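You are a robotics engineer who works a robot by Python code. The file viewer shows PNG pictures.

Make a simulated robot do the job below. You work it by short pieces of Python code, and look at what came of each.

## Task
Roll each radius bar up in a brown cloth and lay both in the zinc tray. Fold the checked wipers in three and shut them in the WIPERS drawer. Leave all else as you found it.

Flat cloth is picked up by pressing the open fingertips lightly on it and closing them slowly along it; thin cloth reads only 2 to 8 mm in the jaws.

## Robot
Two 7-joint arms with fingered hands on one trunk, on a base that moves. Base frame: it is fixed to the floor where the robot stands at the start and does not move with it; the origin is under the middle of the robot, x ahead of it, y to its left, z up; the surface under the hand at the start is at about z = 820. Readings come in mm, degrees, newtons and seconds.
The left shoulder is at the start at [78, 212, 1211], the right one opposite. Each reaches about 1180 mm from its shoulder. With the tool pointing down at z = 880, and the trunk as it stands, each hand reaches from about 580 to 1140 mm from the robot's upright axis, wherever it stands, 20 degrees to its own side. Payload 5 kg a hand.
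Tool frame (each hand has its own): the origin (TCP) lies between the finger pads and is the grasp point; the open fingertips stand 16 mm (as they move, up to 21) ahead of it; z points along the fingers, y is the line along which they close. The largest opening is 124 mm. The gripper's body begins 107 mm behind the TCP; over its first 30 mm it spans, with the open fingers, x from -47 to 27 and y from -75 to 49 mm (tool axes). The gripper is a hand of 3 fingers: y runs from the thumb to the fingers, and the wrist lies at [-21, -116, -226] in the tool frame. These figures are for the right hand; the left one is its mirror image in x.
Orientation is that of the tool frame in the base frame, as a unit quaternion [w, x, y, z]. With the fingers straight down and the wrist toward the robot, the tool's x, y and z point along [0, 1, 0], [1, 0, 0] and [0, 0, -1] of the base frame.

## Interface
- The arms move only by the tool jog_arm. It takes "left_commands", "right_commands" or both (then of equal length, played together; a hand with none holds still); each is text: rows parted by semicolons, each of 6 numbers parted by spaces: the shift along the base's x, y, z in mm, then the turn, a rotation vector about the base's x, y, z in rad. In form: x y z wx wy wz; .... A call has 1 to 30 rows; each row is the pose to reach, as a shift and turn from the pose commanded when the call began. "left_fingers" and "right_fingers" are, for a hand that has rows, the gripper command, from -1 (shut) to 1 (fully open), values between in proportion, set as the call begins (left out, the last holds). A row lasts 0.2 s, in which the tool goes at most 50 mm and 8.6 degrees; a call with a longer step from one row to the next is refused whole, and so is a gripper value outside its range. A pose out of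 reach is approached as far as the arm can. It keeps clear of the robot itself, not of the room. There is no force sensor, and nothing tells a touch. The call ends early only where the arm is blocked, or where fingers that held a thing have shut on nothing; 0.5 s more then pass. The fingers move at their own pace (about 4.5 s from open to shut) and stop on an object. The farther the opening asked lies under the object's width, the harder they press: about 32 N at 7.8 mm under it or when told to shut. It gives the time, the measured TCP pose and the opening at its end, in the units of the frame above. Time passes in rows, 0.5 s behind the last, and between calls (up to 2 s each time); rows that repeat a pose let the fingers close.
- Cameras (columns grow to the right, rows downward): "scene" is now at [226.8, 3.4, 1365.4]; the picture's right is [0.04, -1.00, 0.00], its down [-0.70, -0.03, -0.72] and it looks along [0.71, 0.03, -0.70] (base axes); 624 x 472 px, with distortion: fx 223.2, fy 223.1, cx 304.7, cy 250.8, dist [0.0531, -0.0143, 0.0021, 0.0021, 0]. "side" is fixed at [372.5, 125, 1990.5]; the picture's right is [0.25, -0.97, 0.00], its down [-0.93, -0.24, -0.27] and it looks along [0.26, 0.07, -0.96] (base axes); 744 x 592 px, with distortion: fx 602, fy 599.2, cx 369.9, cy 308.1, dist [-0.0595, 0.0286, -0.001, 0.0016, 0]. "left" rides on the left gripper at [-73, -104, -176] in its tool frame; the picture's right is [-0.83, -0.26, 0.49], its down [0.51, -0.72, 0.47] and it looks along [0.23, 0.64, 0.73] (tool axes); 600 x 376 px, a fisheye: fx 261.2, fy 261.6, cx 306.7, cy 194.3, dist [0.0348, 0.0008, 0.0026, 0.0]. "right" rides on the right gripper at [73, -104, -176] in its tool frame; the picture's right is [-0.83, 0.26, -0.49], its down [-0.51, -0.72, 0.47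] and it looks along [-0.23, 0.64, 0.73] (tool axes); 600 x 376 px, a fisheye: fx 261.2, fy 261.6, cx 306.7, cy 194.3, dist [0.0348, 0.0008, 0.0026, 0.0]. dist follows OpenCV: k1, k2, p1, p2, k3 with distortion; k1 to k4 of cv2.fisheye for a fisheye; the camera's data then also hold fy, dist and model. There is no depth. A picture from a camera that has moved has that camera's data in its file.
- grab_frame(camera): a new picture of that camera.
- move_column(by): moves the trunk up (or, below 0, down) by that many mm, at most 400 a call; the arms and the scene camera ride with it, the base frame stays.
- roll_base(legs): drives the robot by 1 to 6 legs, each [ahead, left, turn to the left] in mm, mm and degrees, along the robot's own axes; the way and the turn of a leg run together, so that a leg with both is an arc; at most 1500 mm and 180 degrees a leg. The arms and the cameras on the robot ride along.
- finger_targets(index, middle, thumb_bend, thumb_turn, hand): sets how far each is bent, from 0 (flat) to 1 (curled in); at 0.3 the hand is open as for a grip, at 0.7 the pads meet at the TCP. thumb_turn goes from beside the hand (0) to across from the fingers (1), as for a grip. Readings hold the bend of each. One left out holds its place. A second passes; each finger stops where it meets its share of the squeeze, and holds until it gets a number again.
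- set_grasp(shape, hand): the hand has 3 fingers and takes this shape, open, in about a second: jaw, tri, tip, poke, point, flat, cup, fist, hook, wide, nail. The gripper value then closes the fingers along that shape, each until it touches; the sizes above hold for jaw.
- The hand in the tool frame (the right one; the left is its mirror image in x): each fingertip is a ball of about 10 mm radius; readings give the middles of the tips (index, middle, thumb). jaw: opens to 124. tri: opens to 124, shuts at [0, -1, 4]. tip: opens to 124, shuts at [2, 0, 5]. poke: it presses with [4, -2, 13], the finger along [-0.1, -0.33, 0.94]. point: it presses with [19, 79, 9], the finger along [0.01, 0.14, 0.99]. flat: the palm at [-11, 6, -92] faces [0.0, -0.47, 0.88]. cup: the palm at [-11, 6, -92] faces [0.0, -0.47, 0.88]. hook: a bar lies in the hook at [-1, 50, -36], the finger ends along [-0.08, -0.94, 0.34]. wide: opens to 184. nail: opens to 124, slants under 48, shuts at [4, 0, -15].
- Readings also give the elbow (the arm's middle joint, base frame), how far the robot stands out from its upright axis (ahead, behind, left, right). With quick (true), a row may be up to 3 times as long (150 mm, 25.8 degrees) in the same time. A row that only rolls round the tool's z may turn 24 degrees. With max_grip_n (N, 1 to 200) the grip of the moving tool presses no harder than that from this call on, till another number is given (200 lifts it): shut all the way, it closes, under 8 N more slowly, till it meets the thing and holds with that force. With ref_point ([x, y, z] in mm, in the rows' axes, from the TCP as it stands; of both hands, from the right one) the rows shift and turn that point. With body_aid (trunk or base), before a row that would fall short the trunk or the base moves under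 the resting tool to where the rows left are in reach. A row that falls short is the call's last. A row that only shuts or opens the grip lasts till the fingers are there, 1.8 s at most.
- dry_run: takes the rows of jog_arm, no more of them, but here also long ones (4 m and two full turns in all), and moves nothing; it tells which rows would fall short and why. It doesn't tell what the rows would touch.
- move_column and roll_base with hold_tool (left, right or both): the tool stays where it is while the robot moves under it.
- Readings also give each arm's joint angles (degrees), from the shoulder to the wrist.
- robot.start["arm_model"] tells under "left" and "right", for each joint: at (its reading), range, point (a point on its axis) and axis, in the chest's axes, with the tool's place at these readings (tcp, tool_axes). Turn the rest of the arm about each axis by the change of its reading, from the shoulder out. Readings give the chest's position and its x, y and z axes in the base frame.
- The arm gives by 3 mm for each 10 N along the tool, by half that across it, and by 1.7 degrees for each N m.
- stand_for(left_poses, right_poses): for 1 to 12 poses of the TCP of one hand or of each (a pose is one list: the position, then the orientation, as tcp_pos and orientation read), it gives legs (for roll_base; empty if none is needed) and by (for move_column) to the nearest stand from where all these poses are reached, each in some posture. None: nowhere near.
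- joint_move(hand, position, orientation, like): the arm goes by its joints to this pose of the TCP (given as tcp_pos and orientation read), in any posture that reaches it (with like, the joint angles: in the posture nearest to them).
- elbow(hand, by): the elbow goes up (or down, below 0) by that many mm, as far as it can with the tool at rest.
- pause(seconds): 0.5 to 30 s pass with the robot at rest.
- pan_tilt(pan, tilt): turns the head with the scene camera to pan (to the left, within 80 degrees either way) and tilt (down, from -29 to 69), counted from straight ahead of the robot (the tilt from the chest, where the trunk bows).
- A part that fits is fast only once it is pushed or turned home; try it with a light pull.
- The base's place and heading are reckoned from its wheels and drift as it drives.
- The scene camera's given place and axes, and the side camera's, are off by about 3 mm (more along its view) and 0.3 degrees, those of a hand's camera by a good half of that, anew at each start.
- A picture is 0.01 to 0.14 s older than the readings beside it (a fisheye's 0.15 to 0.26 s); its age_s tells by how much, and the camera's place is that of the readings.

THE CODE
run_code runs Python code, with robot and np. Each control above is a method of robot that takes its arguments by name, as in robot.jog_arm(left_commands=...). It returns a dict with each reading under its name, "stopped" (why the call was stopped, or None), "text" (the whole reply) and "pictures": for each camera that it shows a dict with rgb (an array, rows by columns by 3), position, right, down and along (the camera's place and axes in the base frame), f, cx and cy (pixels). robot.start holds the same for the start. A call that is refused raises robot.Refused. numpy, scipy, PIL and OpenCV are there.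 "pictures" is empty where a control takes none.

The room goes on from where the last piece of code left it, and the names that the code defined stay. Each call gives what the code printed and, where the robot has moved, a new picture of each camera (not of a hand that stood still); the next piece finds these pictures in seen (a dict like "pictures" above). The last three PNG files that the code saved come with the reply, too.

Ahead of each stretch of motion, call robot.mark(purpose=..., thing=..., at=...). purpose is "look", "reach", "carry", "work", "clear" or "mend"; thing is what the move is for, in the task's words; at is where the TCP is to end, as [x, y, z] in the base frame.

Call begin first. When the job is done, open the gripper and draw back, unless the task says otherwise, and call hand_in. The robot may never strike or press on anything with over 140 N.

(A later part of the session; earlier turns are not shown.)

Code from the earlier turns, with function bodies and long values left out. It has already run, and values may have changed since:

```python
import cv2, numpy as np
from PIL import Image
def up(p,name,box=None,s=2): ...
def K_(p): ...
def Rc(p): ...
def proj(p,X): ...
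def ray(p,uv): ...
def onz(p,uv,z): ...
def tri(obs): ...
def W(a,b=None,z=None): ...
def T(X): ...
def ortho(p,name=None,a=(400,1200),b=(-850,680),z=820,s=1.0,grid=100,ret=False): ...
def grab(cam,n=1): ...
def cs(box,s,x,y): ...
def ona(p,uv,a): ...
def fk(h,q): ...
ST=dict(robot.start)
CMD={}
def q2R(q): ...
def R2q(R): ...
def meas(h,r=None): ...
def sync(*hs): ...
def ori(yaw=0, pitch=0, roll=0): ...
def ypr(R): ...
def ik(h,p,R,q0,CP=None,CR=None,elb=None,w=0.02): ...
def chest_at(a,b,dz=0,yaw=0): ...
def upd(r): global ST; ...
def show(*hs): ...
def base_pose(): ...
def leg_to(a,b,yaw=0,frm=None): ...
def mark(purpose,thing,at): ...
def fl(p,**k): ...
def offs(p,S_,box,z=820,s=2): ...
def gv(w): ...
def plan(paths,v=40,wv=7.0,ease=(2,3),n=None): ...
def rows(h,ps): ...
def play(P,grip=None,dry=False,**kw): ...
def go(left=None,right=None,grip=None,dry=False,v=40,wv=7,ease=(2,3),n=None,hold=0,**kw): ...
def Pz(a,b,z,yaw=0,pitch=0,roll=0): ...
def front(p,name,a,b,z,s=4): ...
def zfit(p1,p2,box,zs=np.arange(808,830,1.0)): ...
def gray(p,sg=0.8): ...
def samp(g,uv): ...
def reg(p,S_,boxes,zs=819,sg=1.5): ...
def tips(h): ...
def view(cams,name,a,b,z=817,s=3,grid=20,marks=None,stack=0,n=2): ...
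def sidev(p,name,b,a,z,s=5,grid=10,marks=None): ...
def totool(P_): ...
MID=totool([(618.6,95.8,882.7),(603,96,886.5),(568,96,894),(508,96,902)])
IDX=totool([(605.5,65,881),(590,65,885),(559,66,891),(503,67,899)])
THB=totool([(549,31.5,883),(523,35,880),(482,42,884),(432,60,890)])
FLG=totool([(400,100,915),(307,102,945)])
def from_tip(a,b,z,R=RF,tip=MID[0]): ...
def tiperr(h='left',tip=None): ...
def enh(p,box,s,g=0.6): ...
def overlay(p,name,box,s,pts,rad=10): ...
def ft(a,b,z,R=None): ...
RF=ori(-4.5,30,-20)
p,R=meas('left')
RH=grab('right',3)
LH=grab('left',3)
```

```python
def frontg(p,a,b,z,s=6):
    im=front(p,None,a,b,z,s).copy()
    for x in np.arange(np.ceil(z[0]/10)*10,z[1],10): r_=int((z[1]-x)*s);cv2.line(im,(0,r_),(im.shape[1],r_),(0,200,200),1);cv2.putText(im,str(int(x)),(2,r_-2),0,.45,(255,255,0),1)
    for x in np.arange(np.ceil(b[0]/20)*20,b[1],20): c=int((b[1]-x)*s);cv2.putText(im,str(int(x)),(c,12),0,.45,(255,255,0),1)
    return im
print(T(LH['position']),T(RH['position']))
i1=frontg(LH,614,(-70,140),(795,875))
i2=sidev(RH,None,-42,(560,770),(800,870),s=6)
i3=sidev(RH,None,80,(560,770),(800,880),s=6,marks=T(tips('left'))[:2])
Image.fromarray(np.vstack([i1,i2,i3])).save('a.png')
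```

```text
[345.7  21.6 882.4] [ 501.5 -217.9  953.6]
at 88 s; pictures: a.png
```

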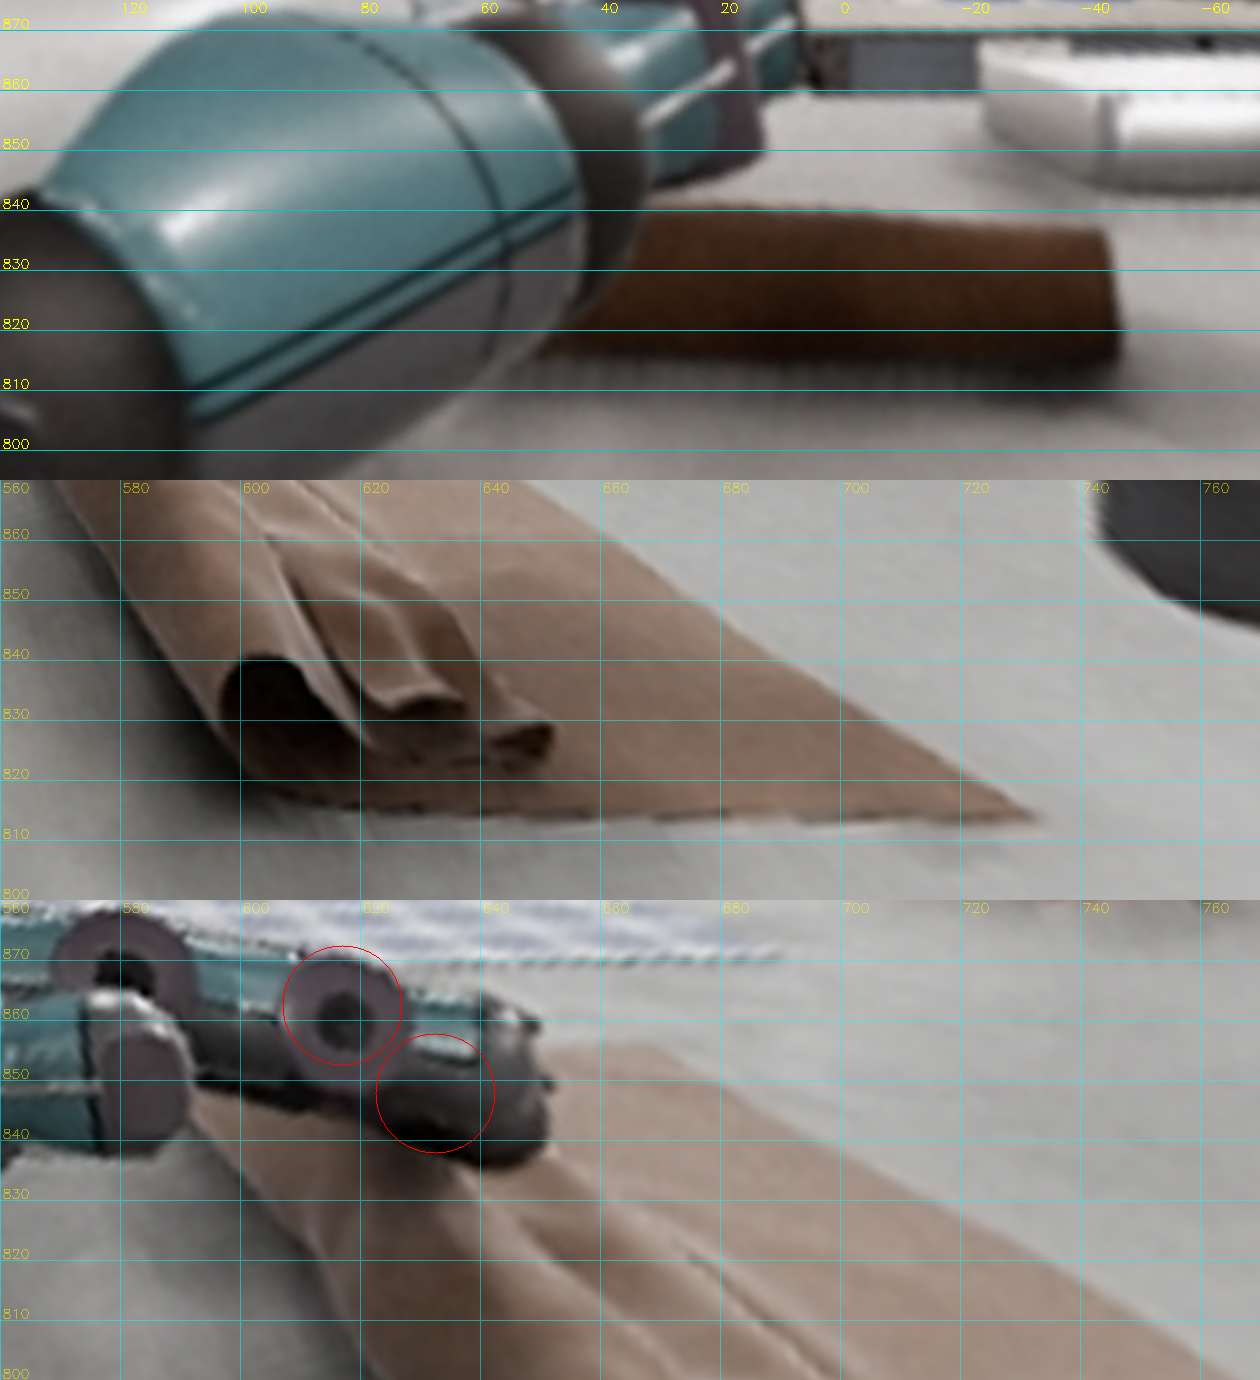

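```python
RF=ori(-3,30,-20)
def rep(tag=''):
    t,e=tiperr(); print(tag,'tip',t,'err',e,'ypr',ypr(meas('left')[1]),'bend',ST['left_bend'][:2],'midtip',T(tips('left'))[1])
mark('work','radius bar in brown cloth',from_tip(744,70,836,RF)[0])
go(left=[from_tip(640,76,855,RF),from_tip(647,76,849,RF),from_tip(647,76,840,RF)],v=8,ease=(1,1)); rep()
RH=grab('right',2);Image.fromarray(enh(RH,(120,100,320,260),6,.75)).save('a.png')
```

```text
tip [646.8  75.7 840.4] err [-0.2 -0.3  0.4] ypr [ -2.8  29.8 -19.8] bend [0.0, 0.0] midtip [647.3  75.6 842.5]
at 89 s; pictures: scene, left, side, a.png
```

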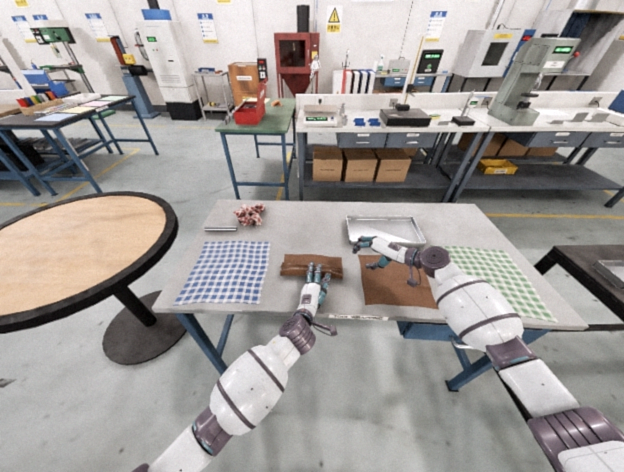

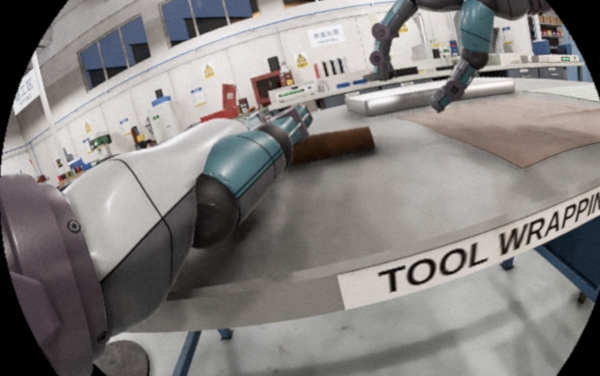

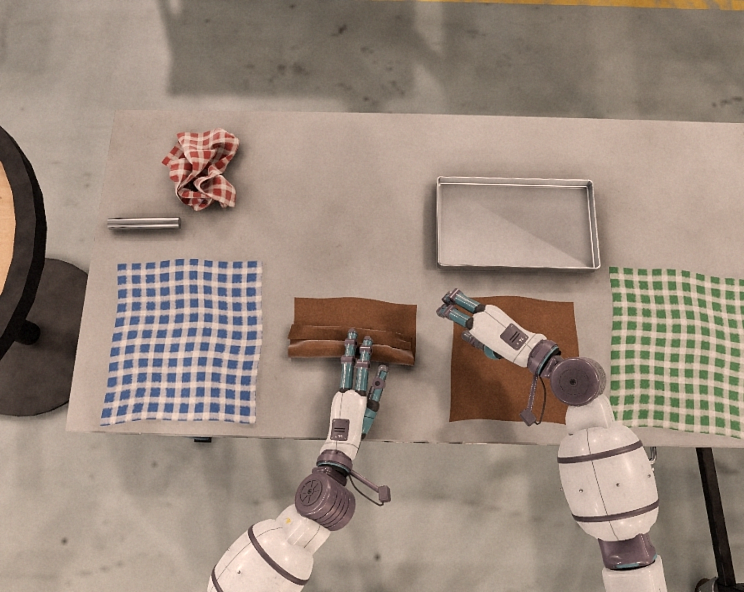

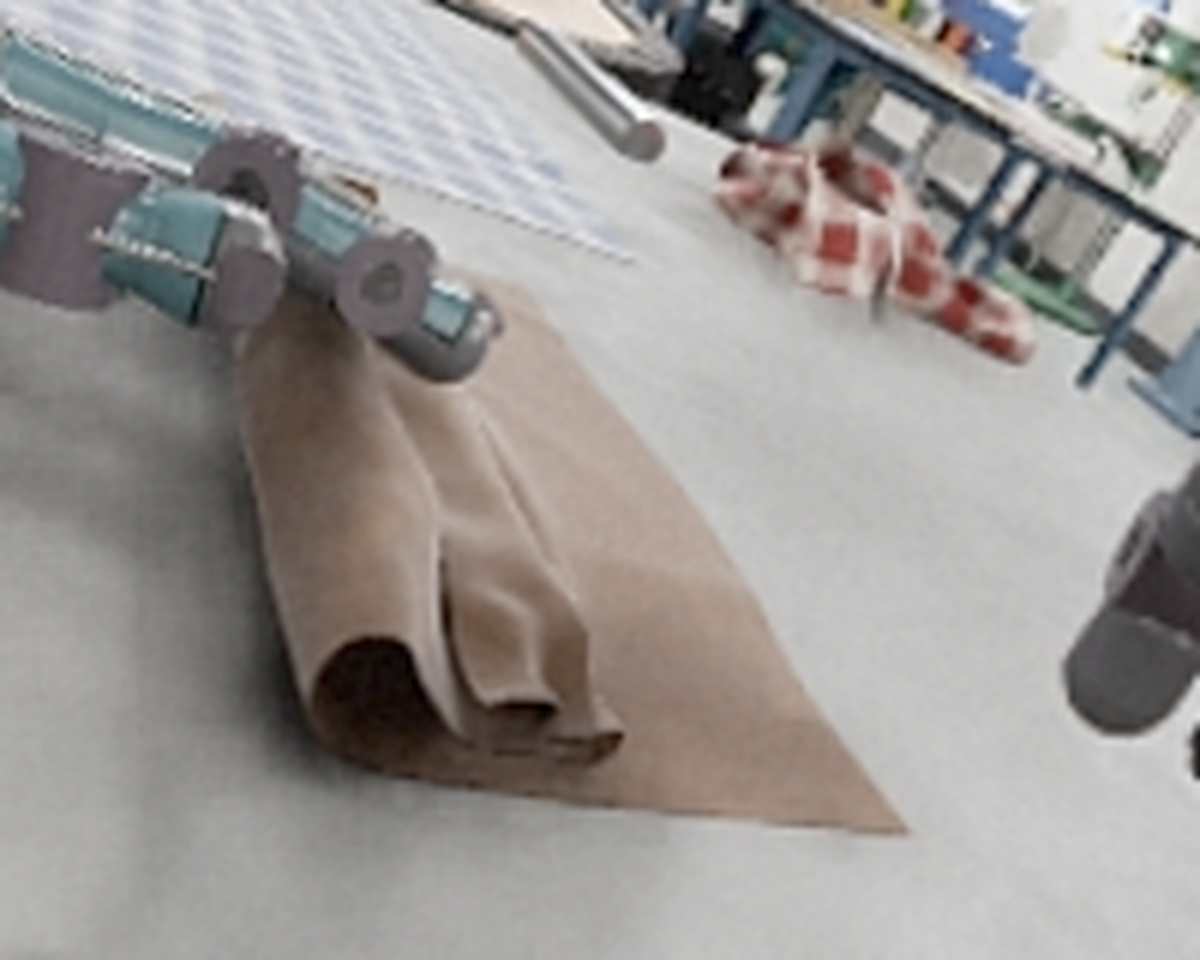

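```python
go(left=[from_tip(647.5,76,837,RF),from_tip(657,75.5,836.5,RF)],n=5,ease=(0,0)); rep()
RH=grab('right',2);Image.fromarray(enh(RH,(120,100,320,260),6,.75)).save('a.png')
view(['side'],'c.png',(560,780),(-80,240),z=835,s=4)
```

```text
tip [655.5  75.1 839.8] err [-1.5 -0.4  3.3] ypr [ -3.1  30.4 -19.6] bend [0.0, 0.0] midtip [656.   75.7 838.4]
at 91 s; pictures: scene, left, side, a.png, c.png
```

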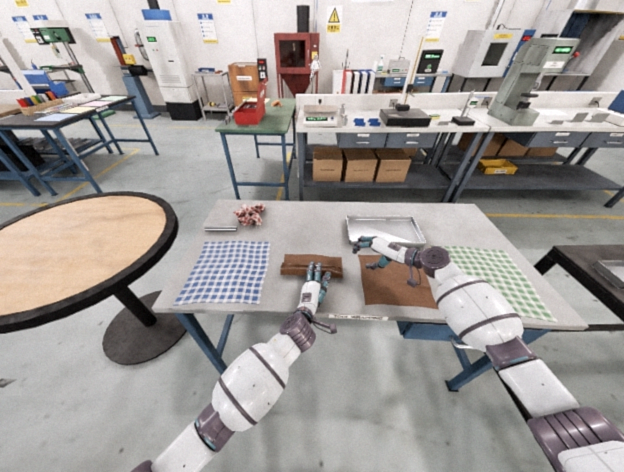

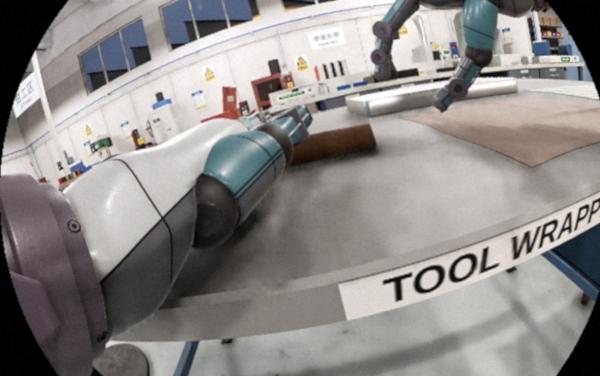

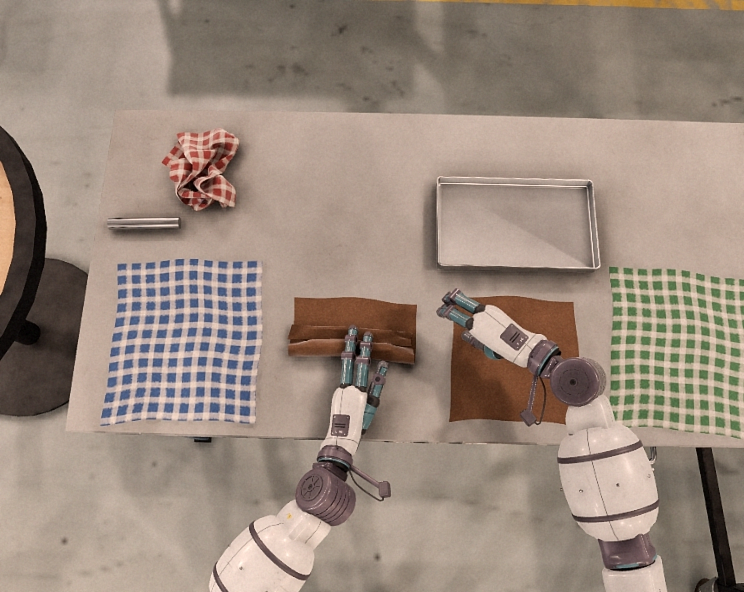

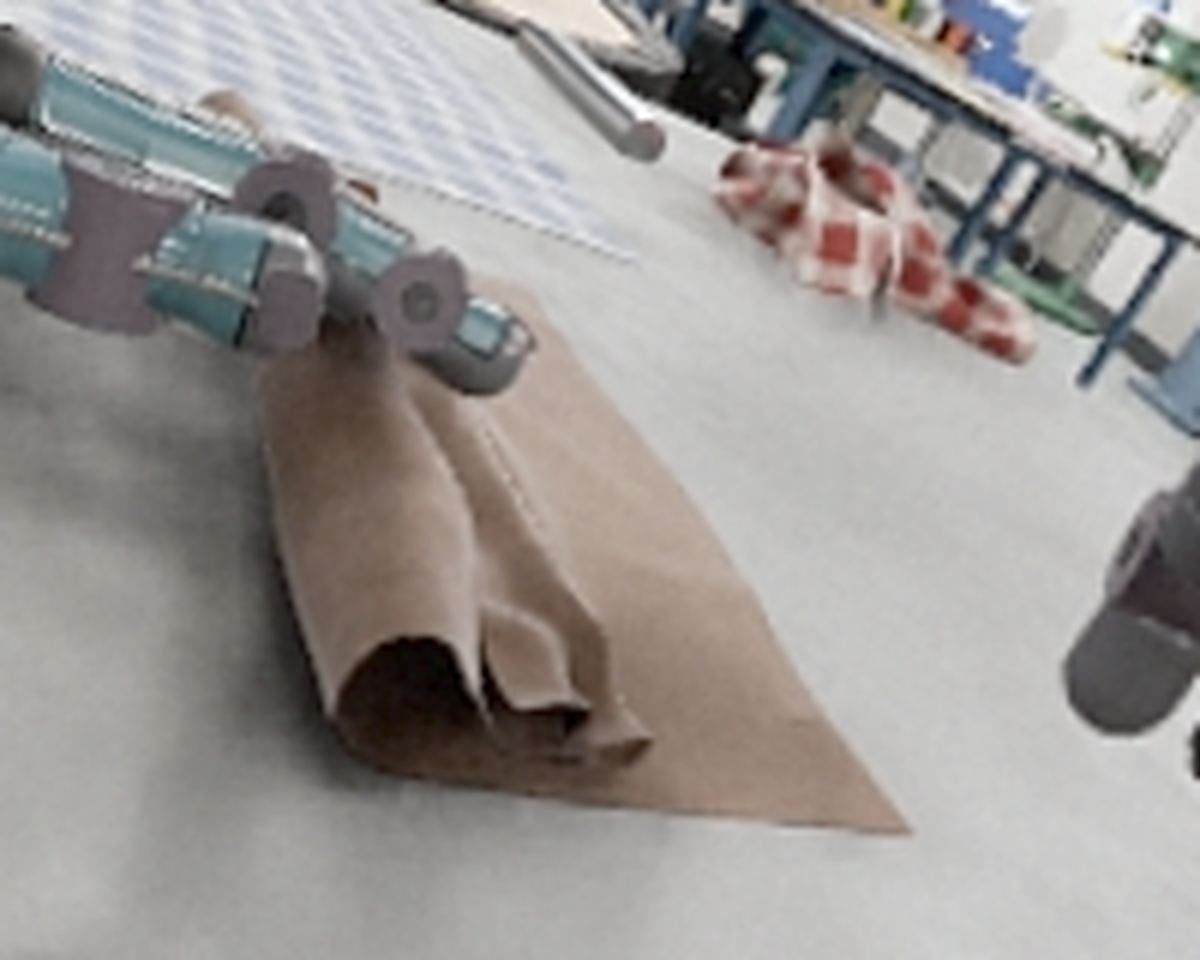

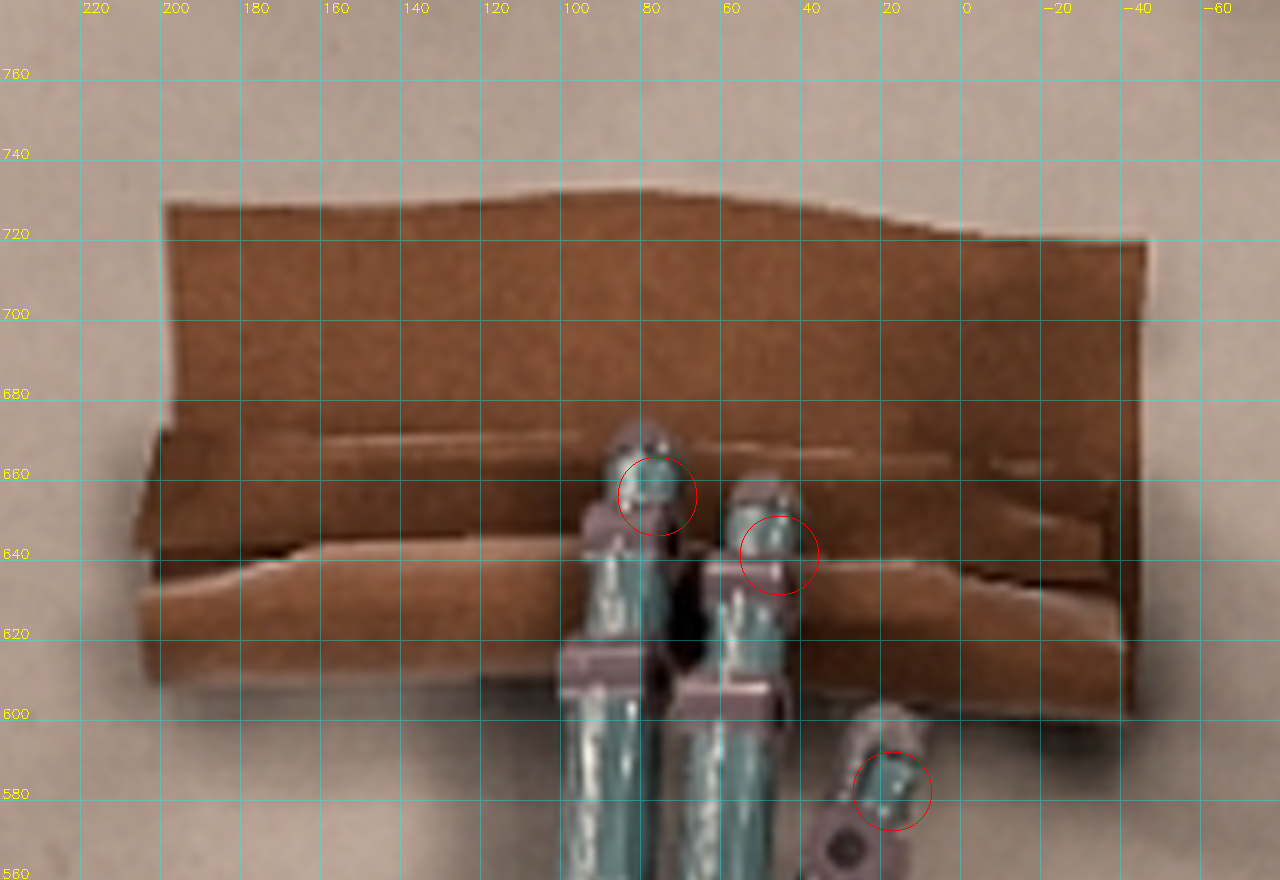

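```python
go(left=[from_tip(681,74.3,836,RF)],n=6,ease=(0,0)); rep()
RH=grab('right',2);Image.fromarray(enh(RH,(120,100,320,260),6,.75)).save('a.png')
view(['side'],'c.png',(560,780),(-80,240),z=835,s=4)
```

```text
tip [680.2  74.5 837.8] err [-0.8  0.2  1.8] ypr [ -2.9  30.1 -19.7] bend [0.0, 0.01] midtip [680.   74.8 834.3]
at 93 s; pictures: scene, left, side, a.png, c.png
```

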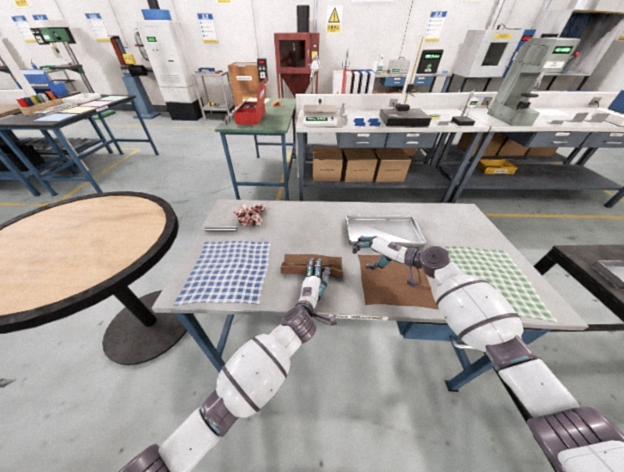

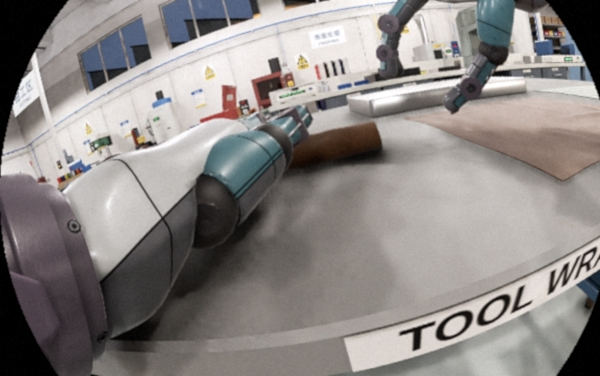

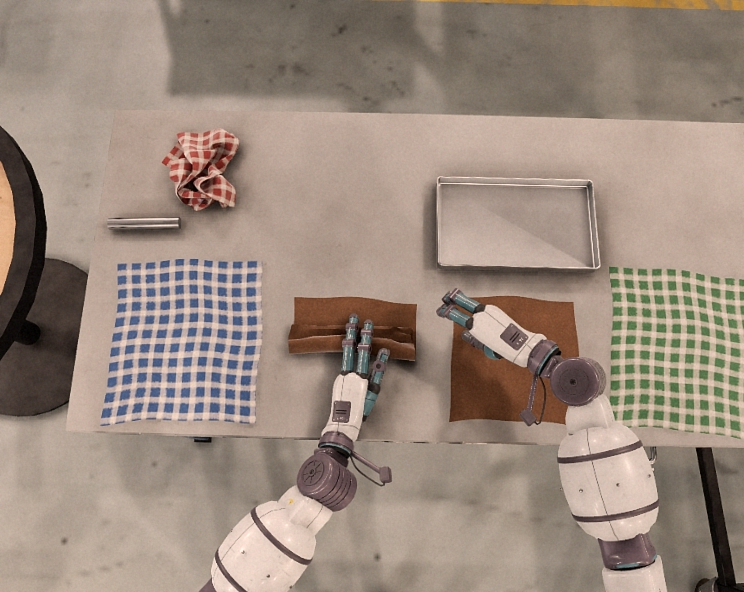

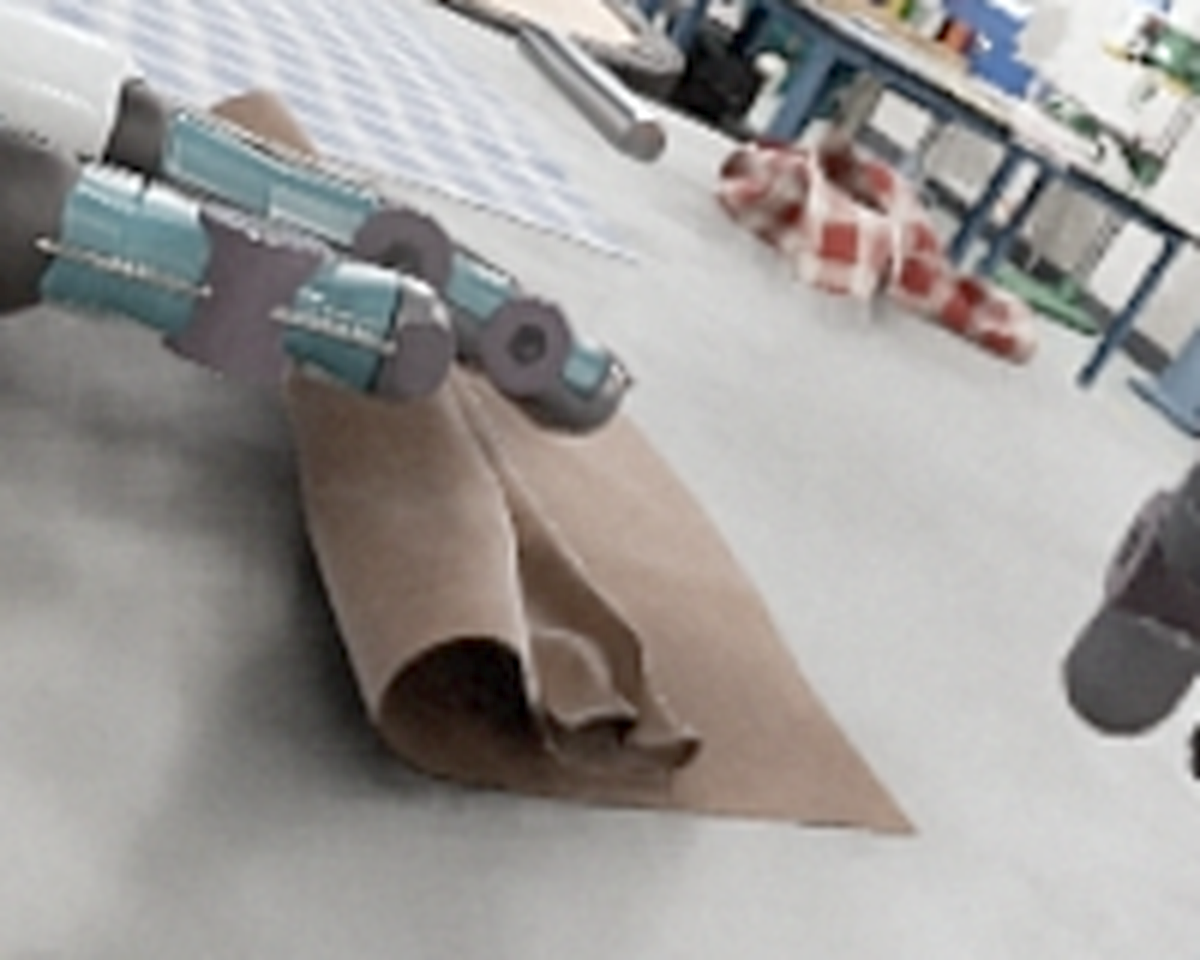

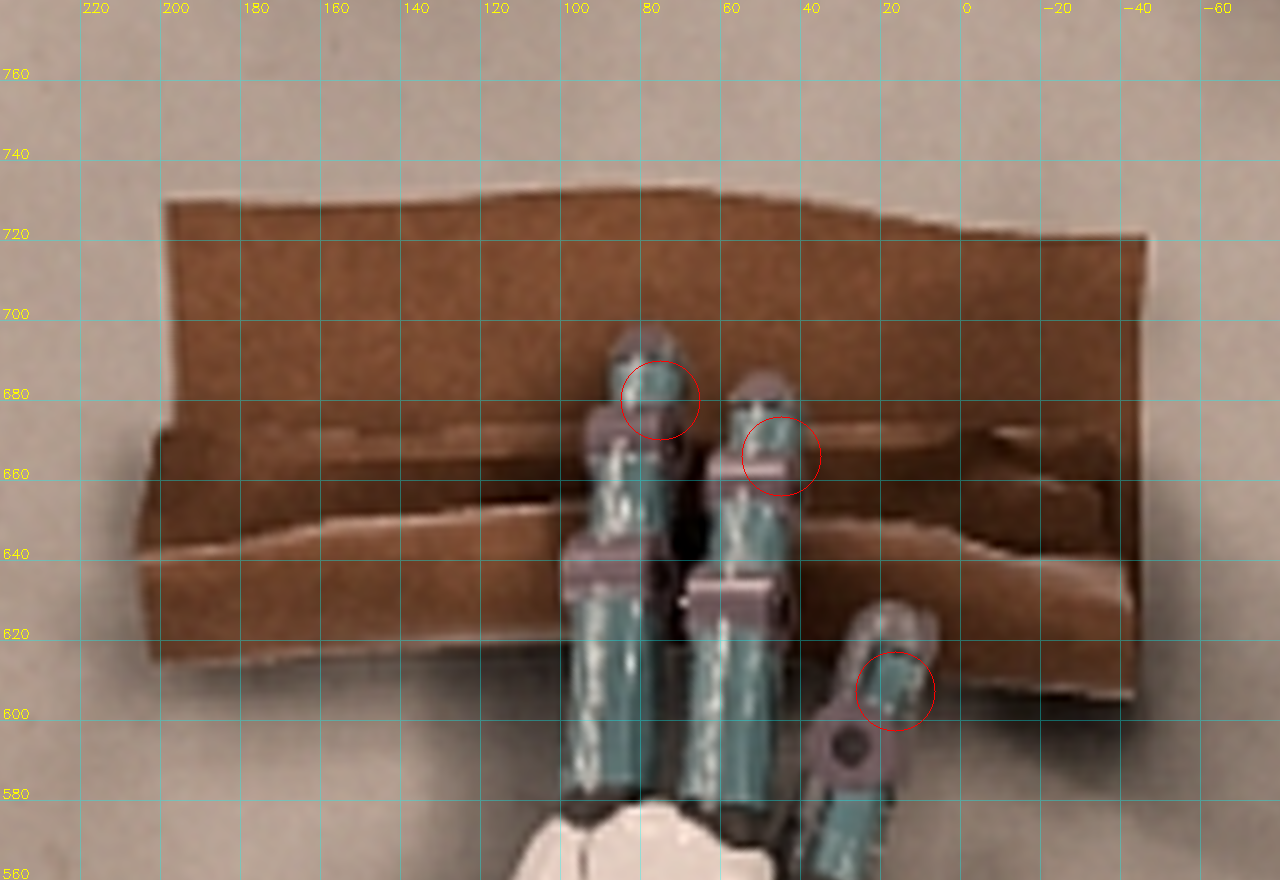

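```python
go(left=[from_tip(690,74,834,RF),from_tip(721,73,832,RF)],n=9,ease=(0,0)); rep()
RH=grab('right',2);Image.fromarray(enh(RH,(120,100,320,260),6,.75)).save('a.png')
view(['side'],'c.png',(560,780),(-80,240),z=835,s=4)
```

```text
tip [719.5  73.6 836.7] err [-1.5  0.6  4.7] ypr [ -2.8  30.4 -19.6] bend [0.0, 0.0] midtip [720.3  74.5 837.1]
at 95 s; pictures: scene, left, side, a.png, c.png
```

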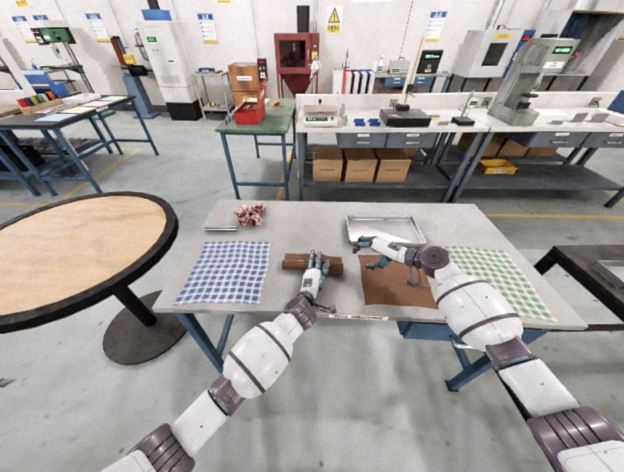

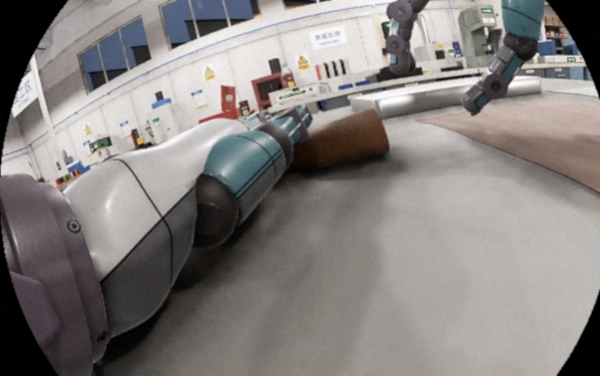

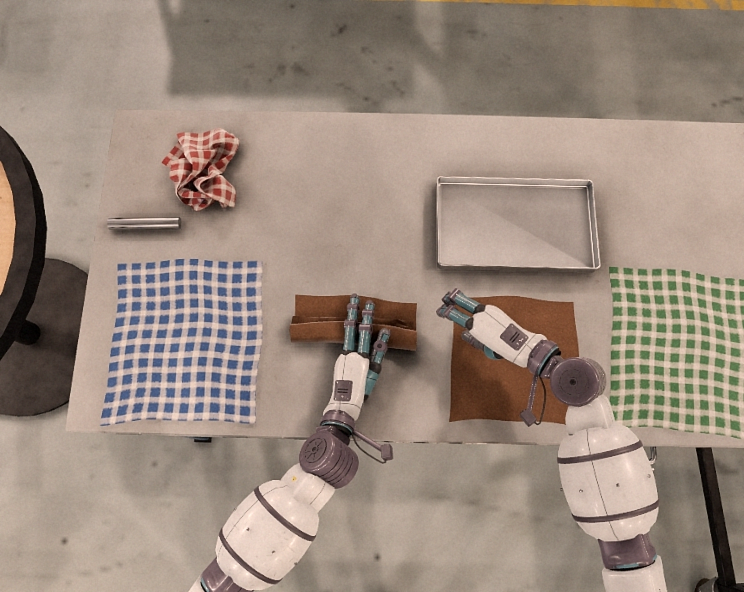

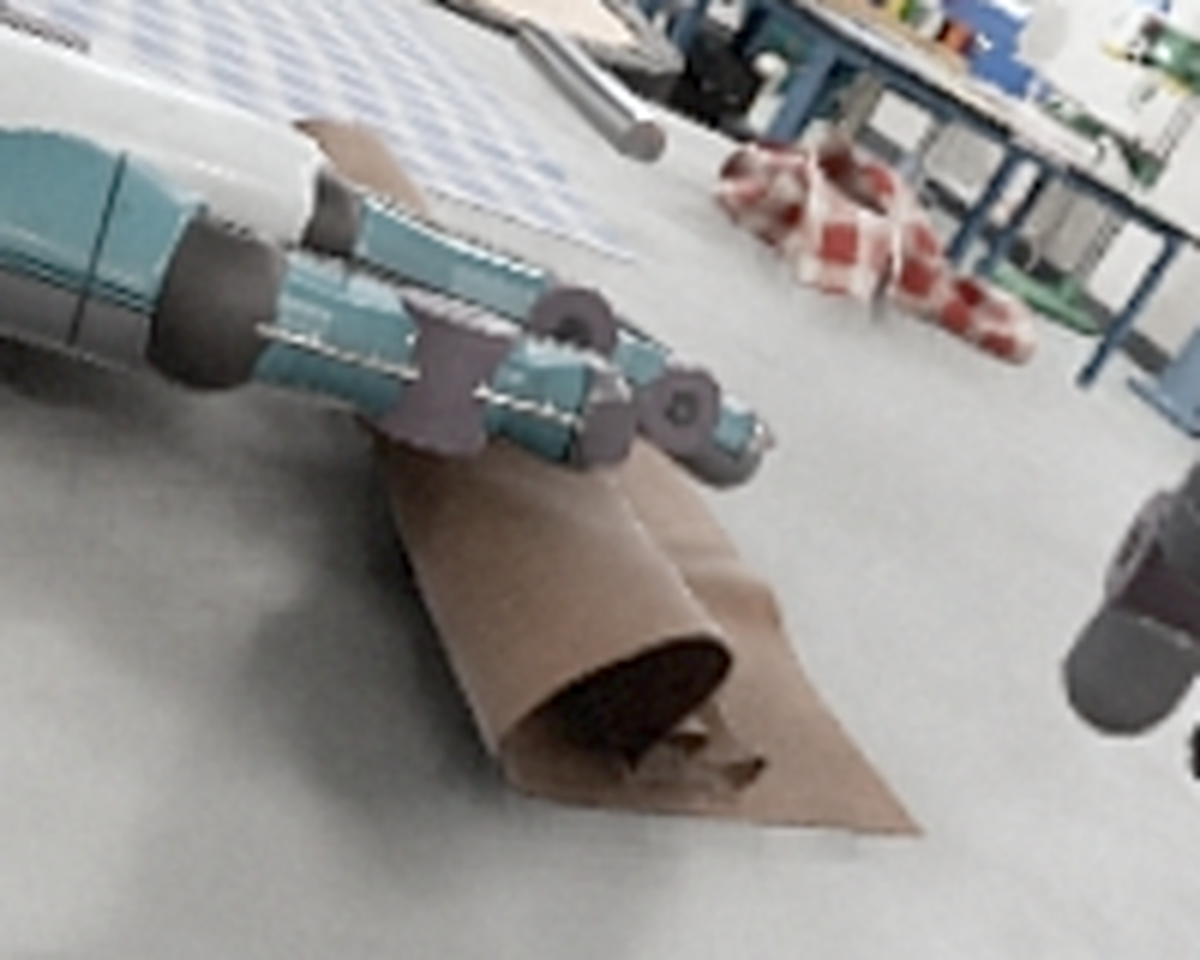

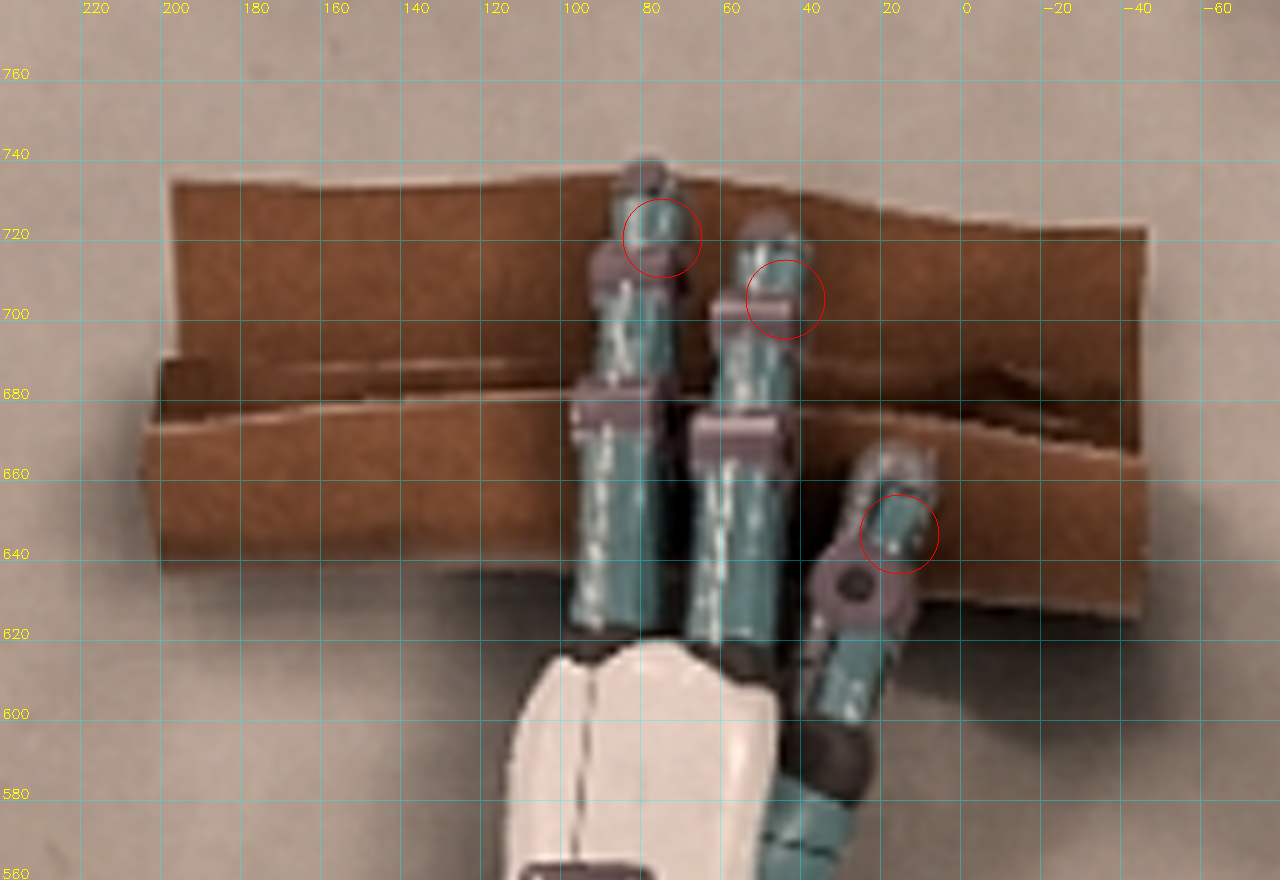

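```python
mark('mend','radius bar in brown cloth',W(654,80,836))
Lp=[from_tip(718,74,862,RF),from_tip(640,95,885,RF),from_tip(540,130,885,RF),from_tip(500,140,880,RF)]
Rp=[Pz(678,-118,876,50,35),Pz(672,-85,897,38,26),Pz(660,10,905,14,11),Pz(654,80,880,-2,4)]
r=go(left=Lp,right=Rp,dry=True)
if 'every row' in r['text']: go(left=Lp,right=Rp,grip={'right':36},v=30)
show()
RH=grab('right',3);Image.fromarray(enh(RH,(100,130,400,376),4,.75)).save('a.png')
view([RH,'side'],'b.png',(600,760),(-70,240),z=832,s=4)
LH=grab('left',2);Image.fromarray(frontg(LH,650,(-70,200),(795,885),s=5)).save('c.png')
```

```text
DRY 13 every row is in reach
left fingertips at the last pose, as now bent (base frame): [[449.0, 217.0, 889.0], [457.0, 250.0, 880.0], [398.0, 176.0, 900.0]]
right fingertips at the last pose, as now bent (base frame): [[654.0, 240.0, 878.0], [658.0, 217.0, 878.0], [581.0, 218.0, 875.0]]
left T [397.  101.9 803.4] ypr [ -2.7  29.6 -20.1] err [-0.1  0.2 -0. ] w 119.0 bend [0.0, 0.0, 0.7, 0.0] q [  4.  26. -37. 123. -34. -44.  74.] elb [-134.  483.  907.]
right T [653.6  80.  880.8] ypr [-2.3  4.3  0.3] err [-0.4  0.   0.8] w 36.2 bend [0.58, 0.58, 0.58, 1.0] q [ 47.  12. -38.  96.   2. -82.  42.] elb [ 199. -208.  955.]
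at 98 s; pictures: scene, right, left, side, a.png, b.png, c.png
```

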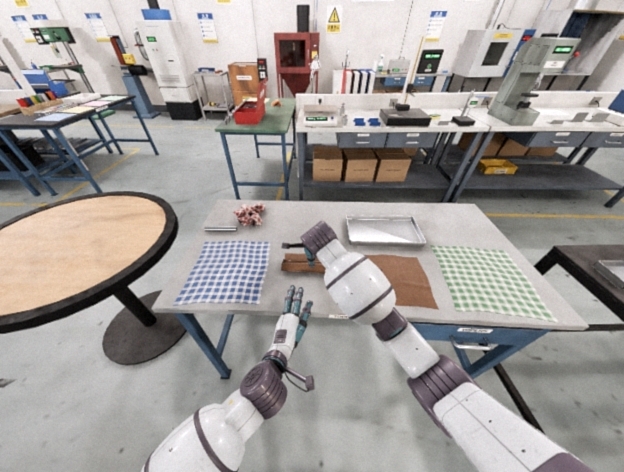

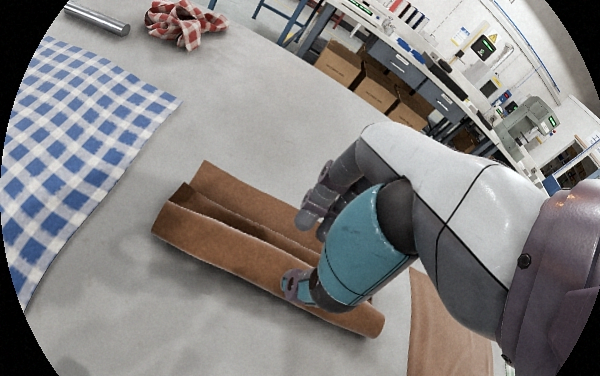

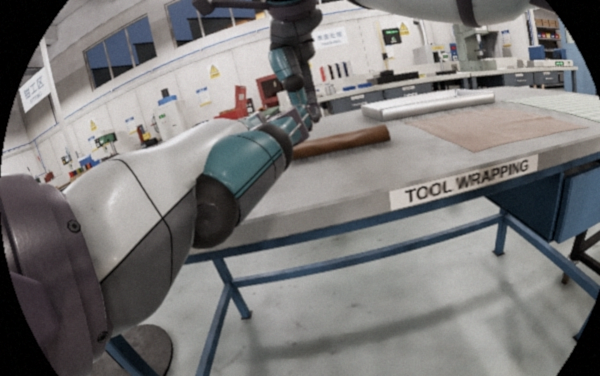

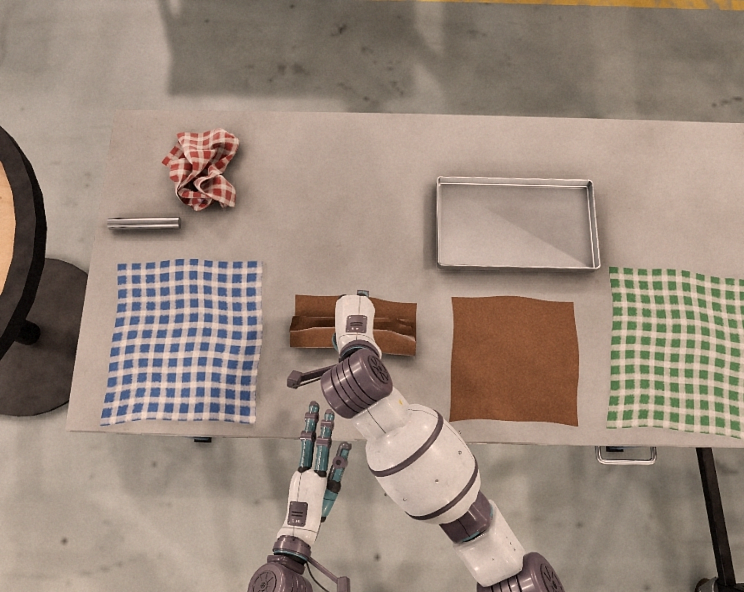

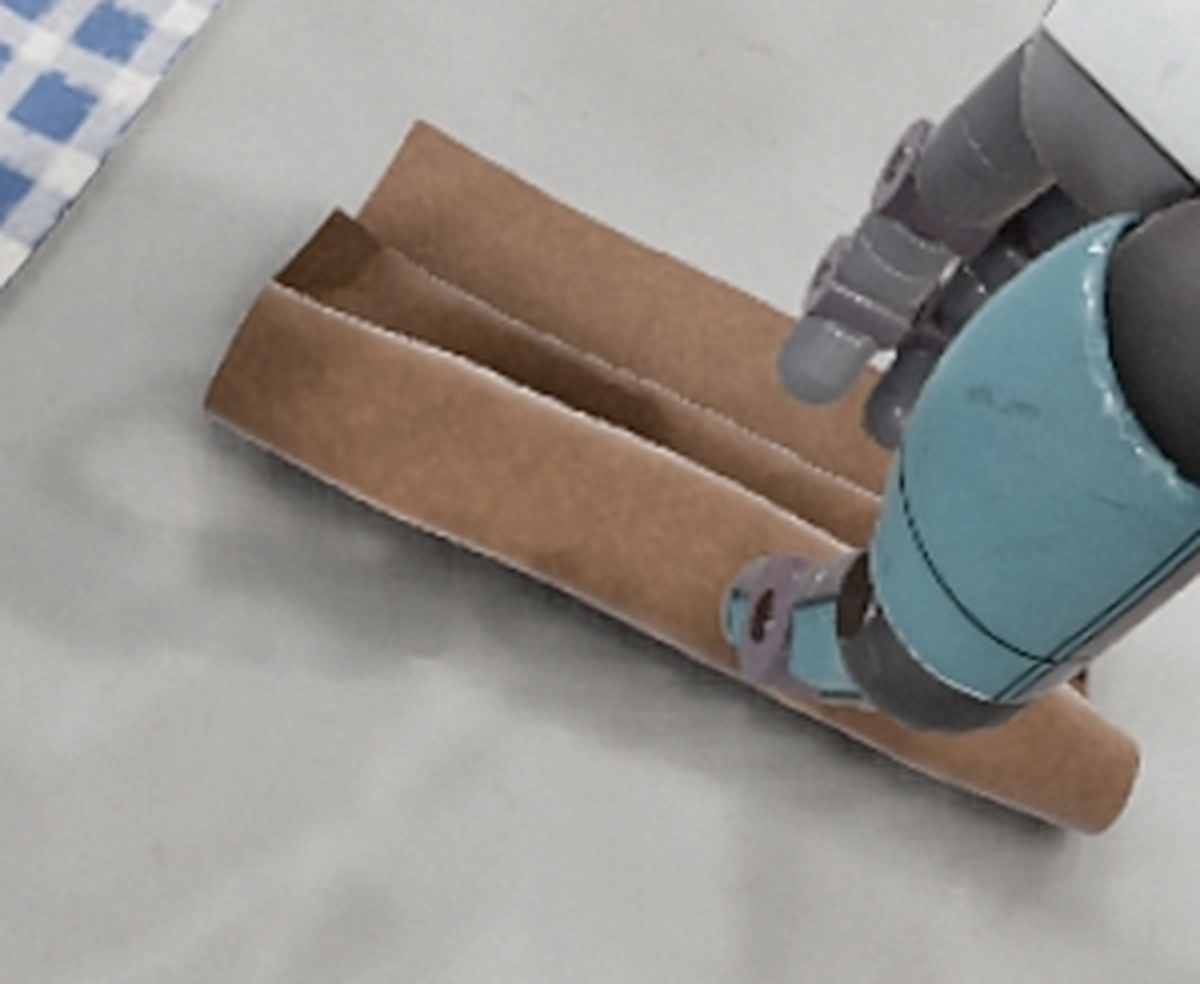

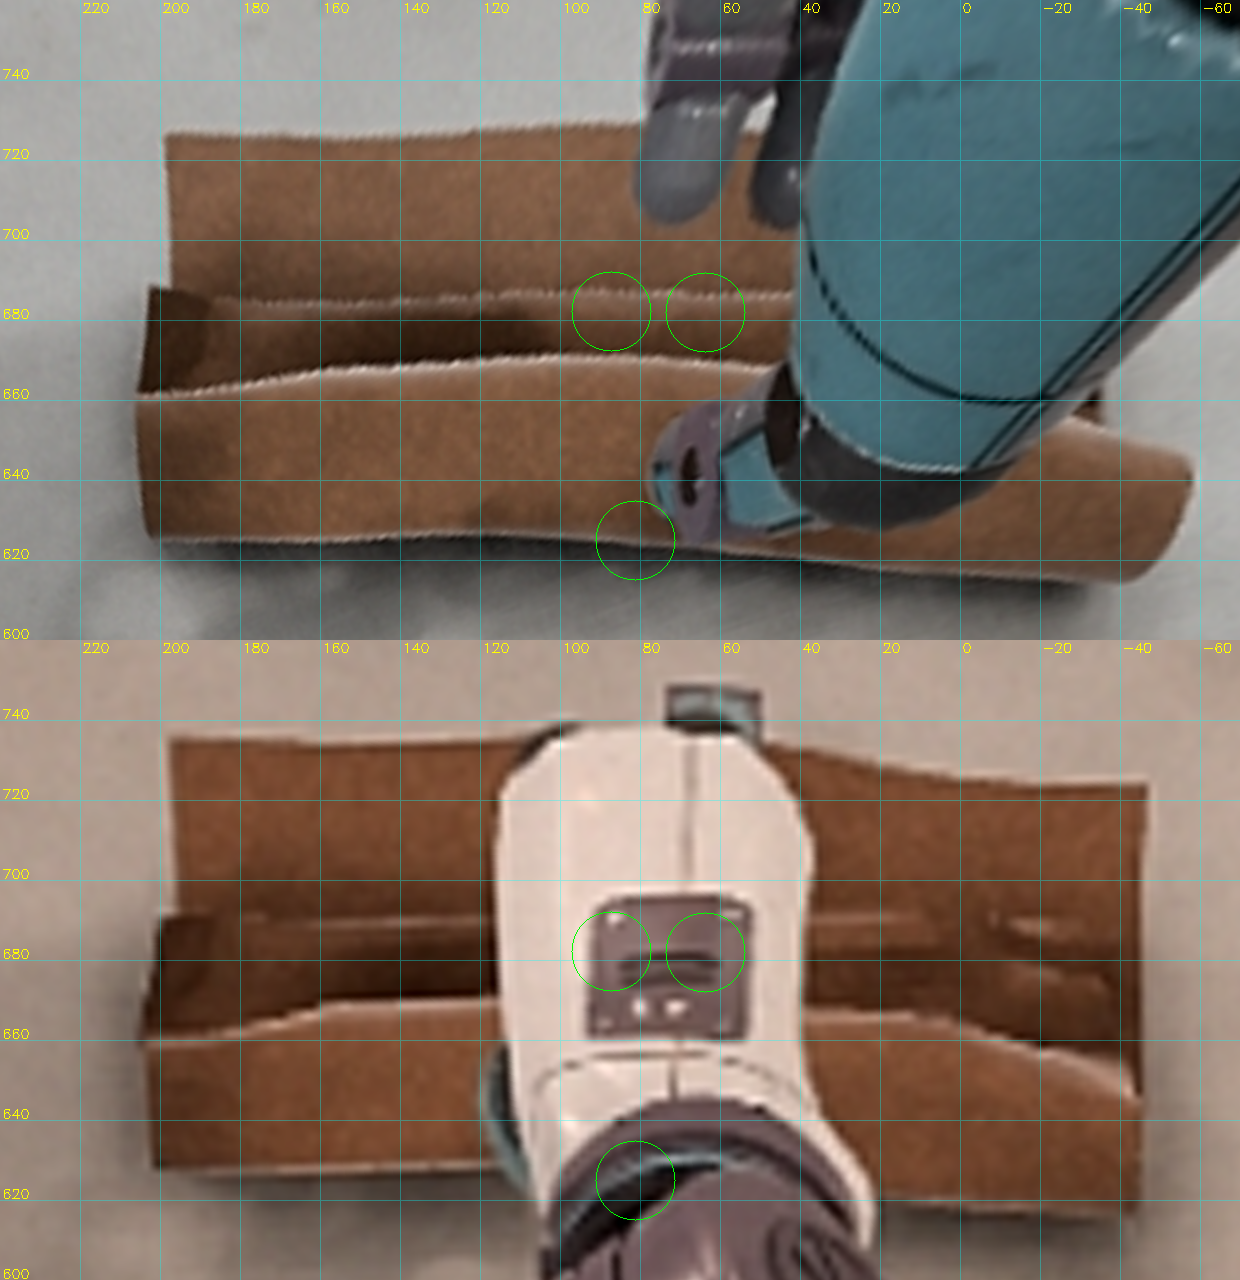

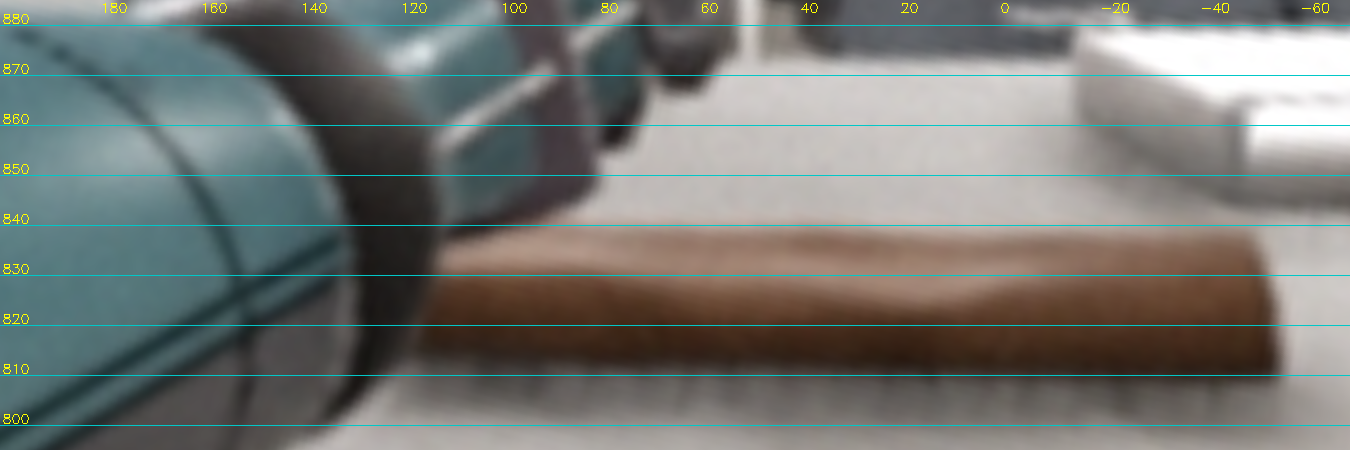

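```python
go(right=[Pz(653,80,834,-2,3)],grip={'right':40},v=14,ease=(1,2))
show('right')
RH=grab('right',2);Image.fromarray(enh(RH,(100,100,400,346),4,.75)).save('a.png')
```

```text
right T [652.6  80.3 837.9] ypr [-2.3  3.2  0.3] err [-0.4  0.3  3.9] w 39.7 bend [0.57, 0.57, 0.57, 1.0] q [ 45.  11. -39.  92.   2. -78.  42.] elb [ 188. -205.  947.]
at 100 s; pictures: scene, right, side, a.png
```

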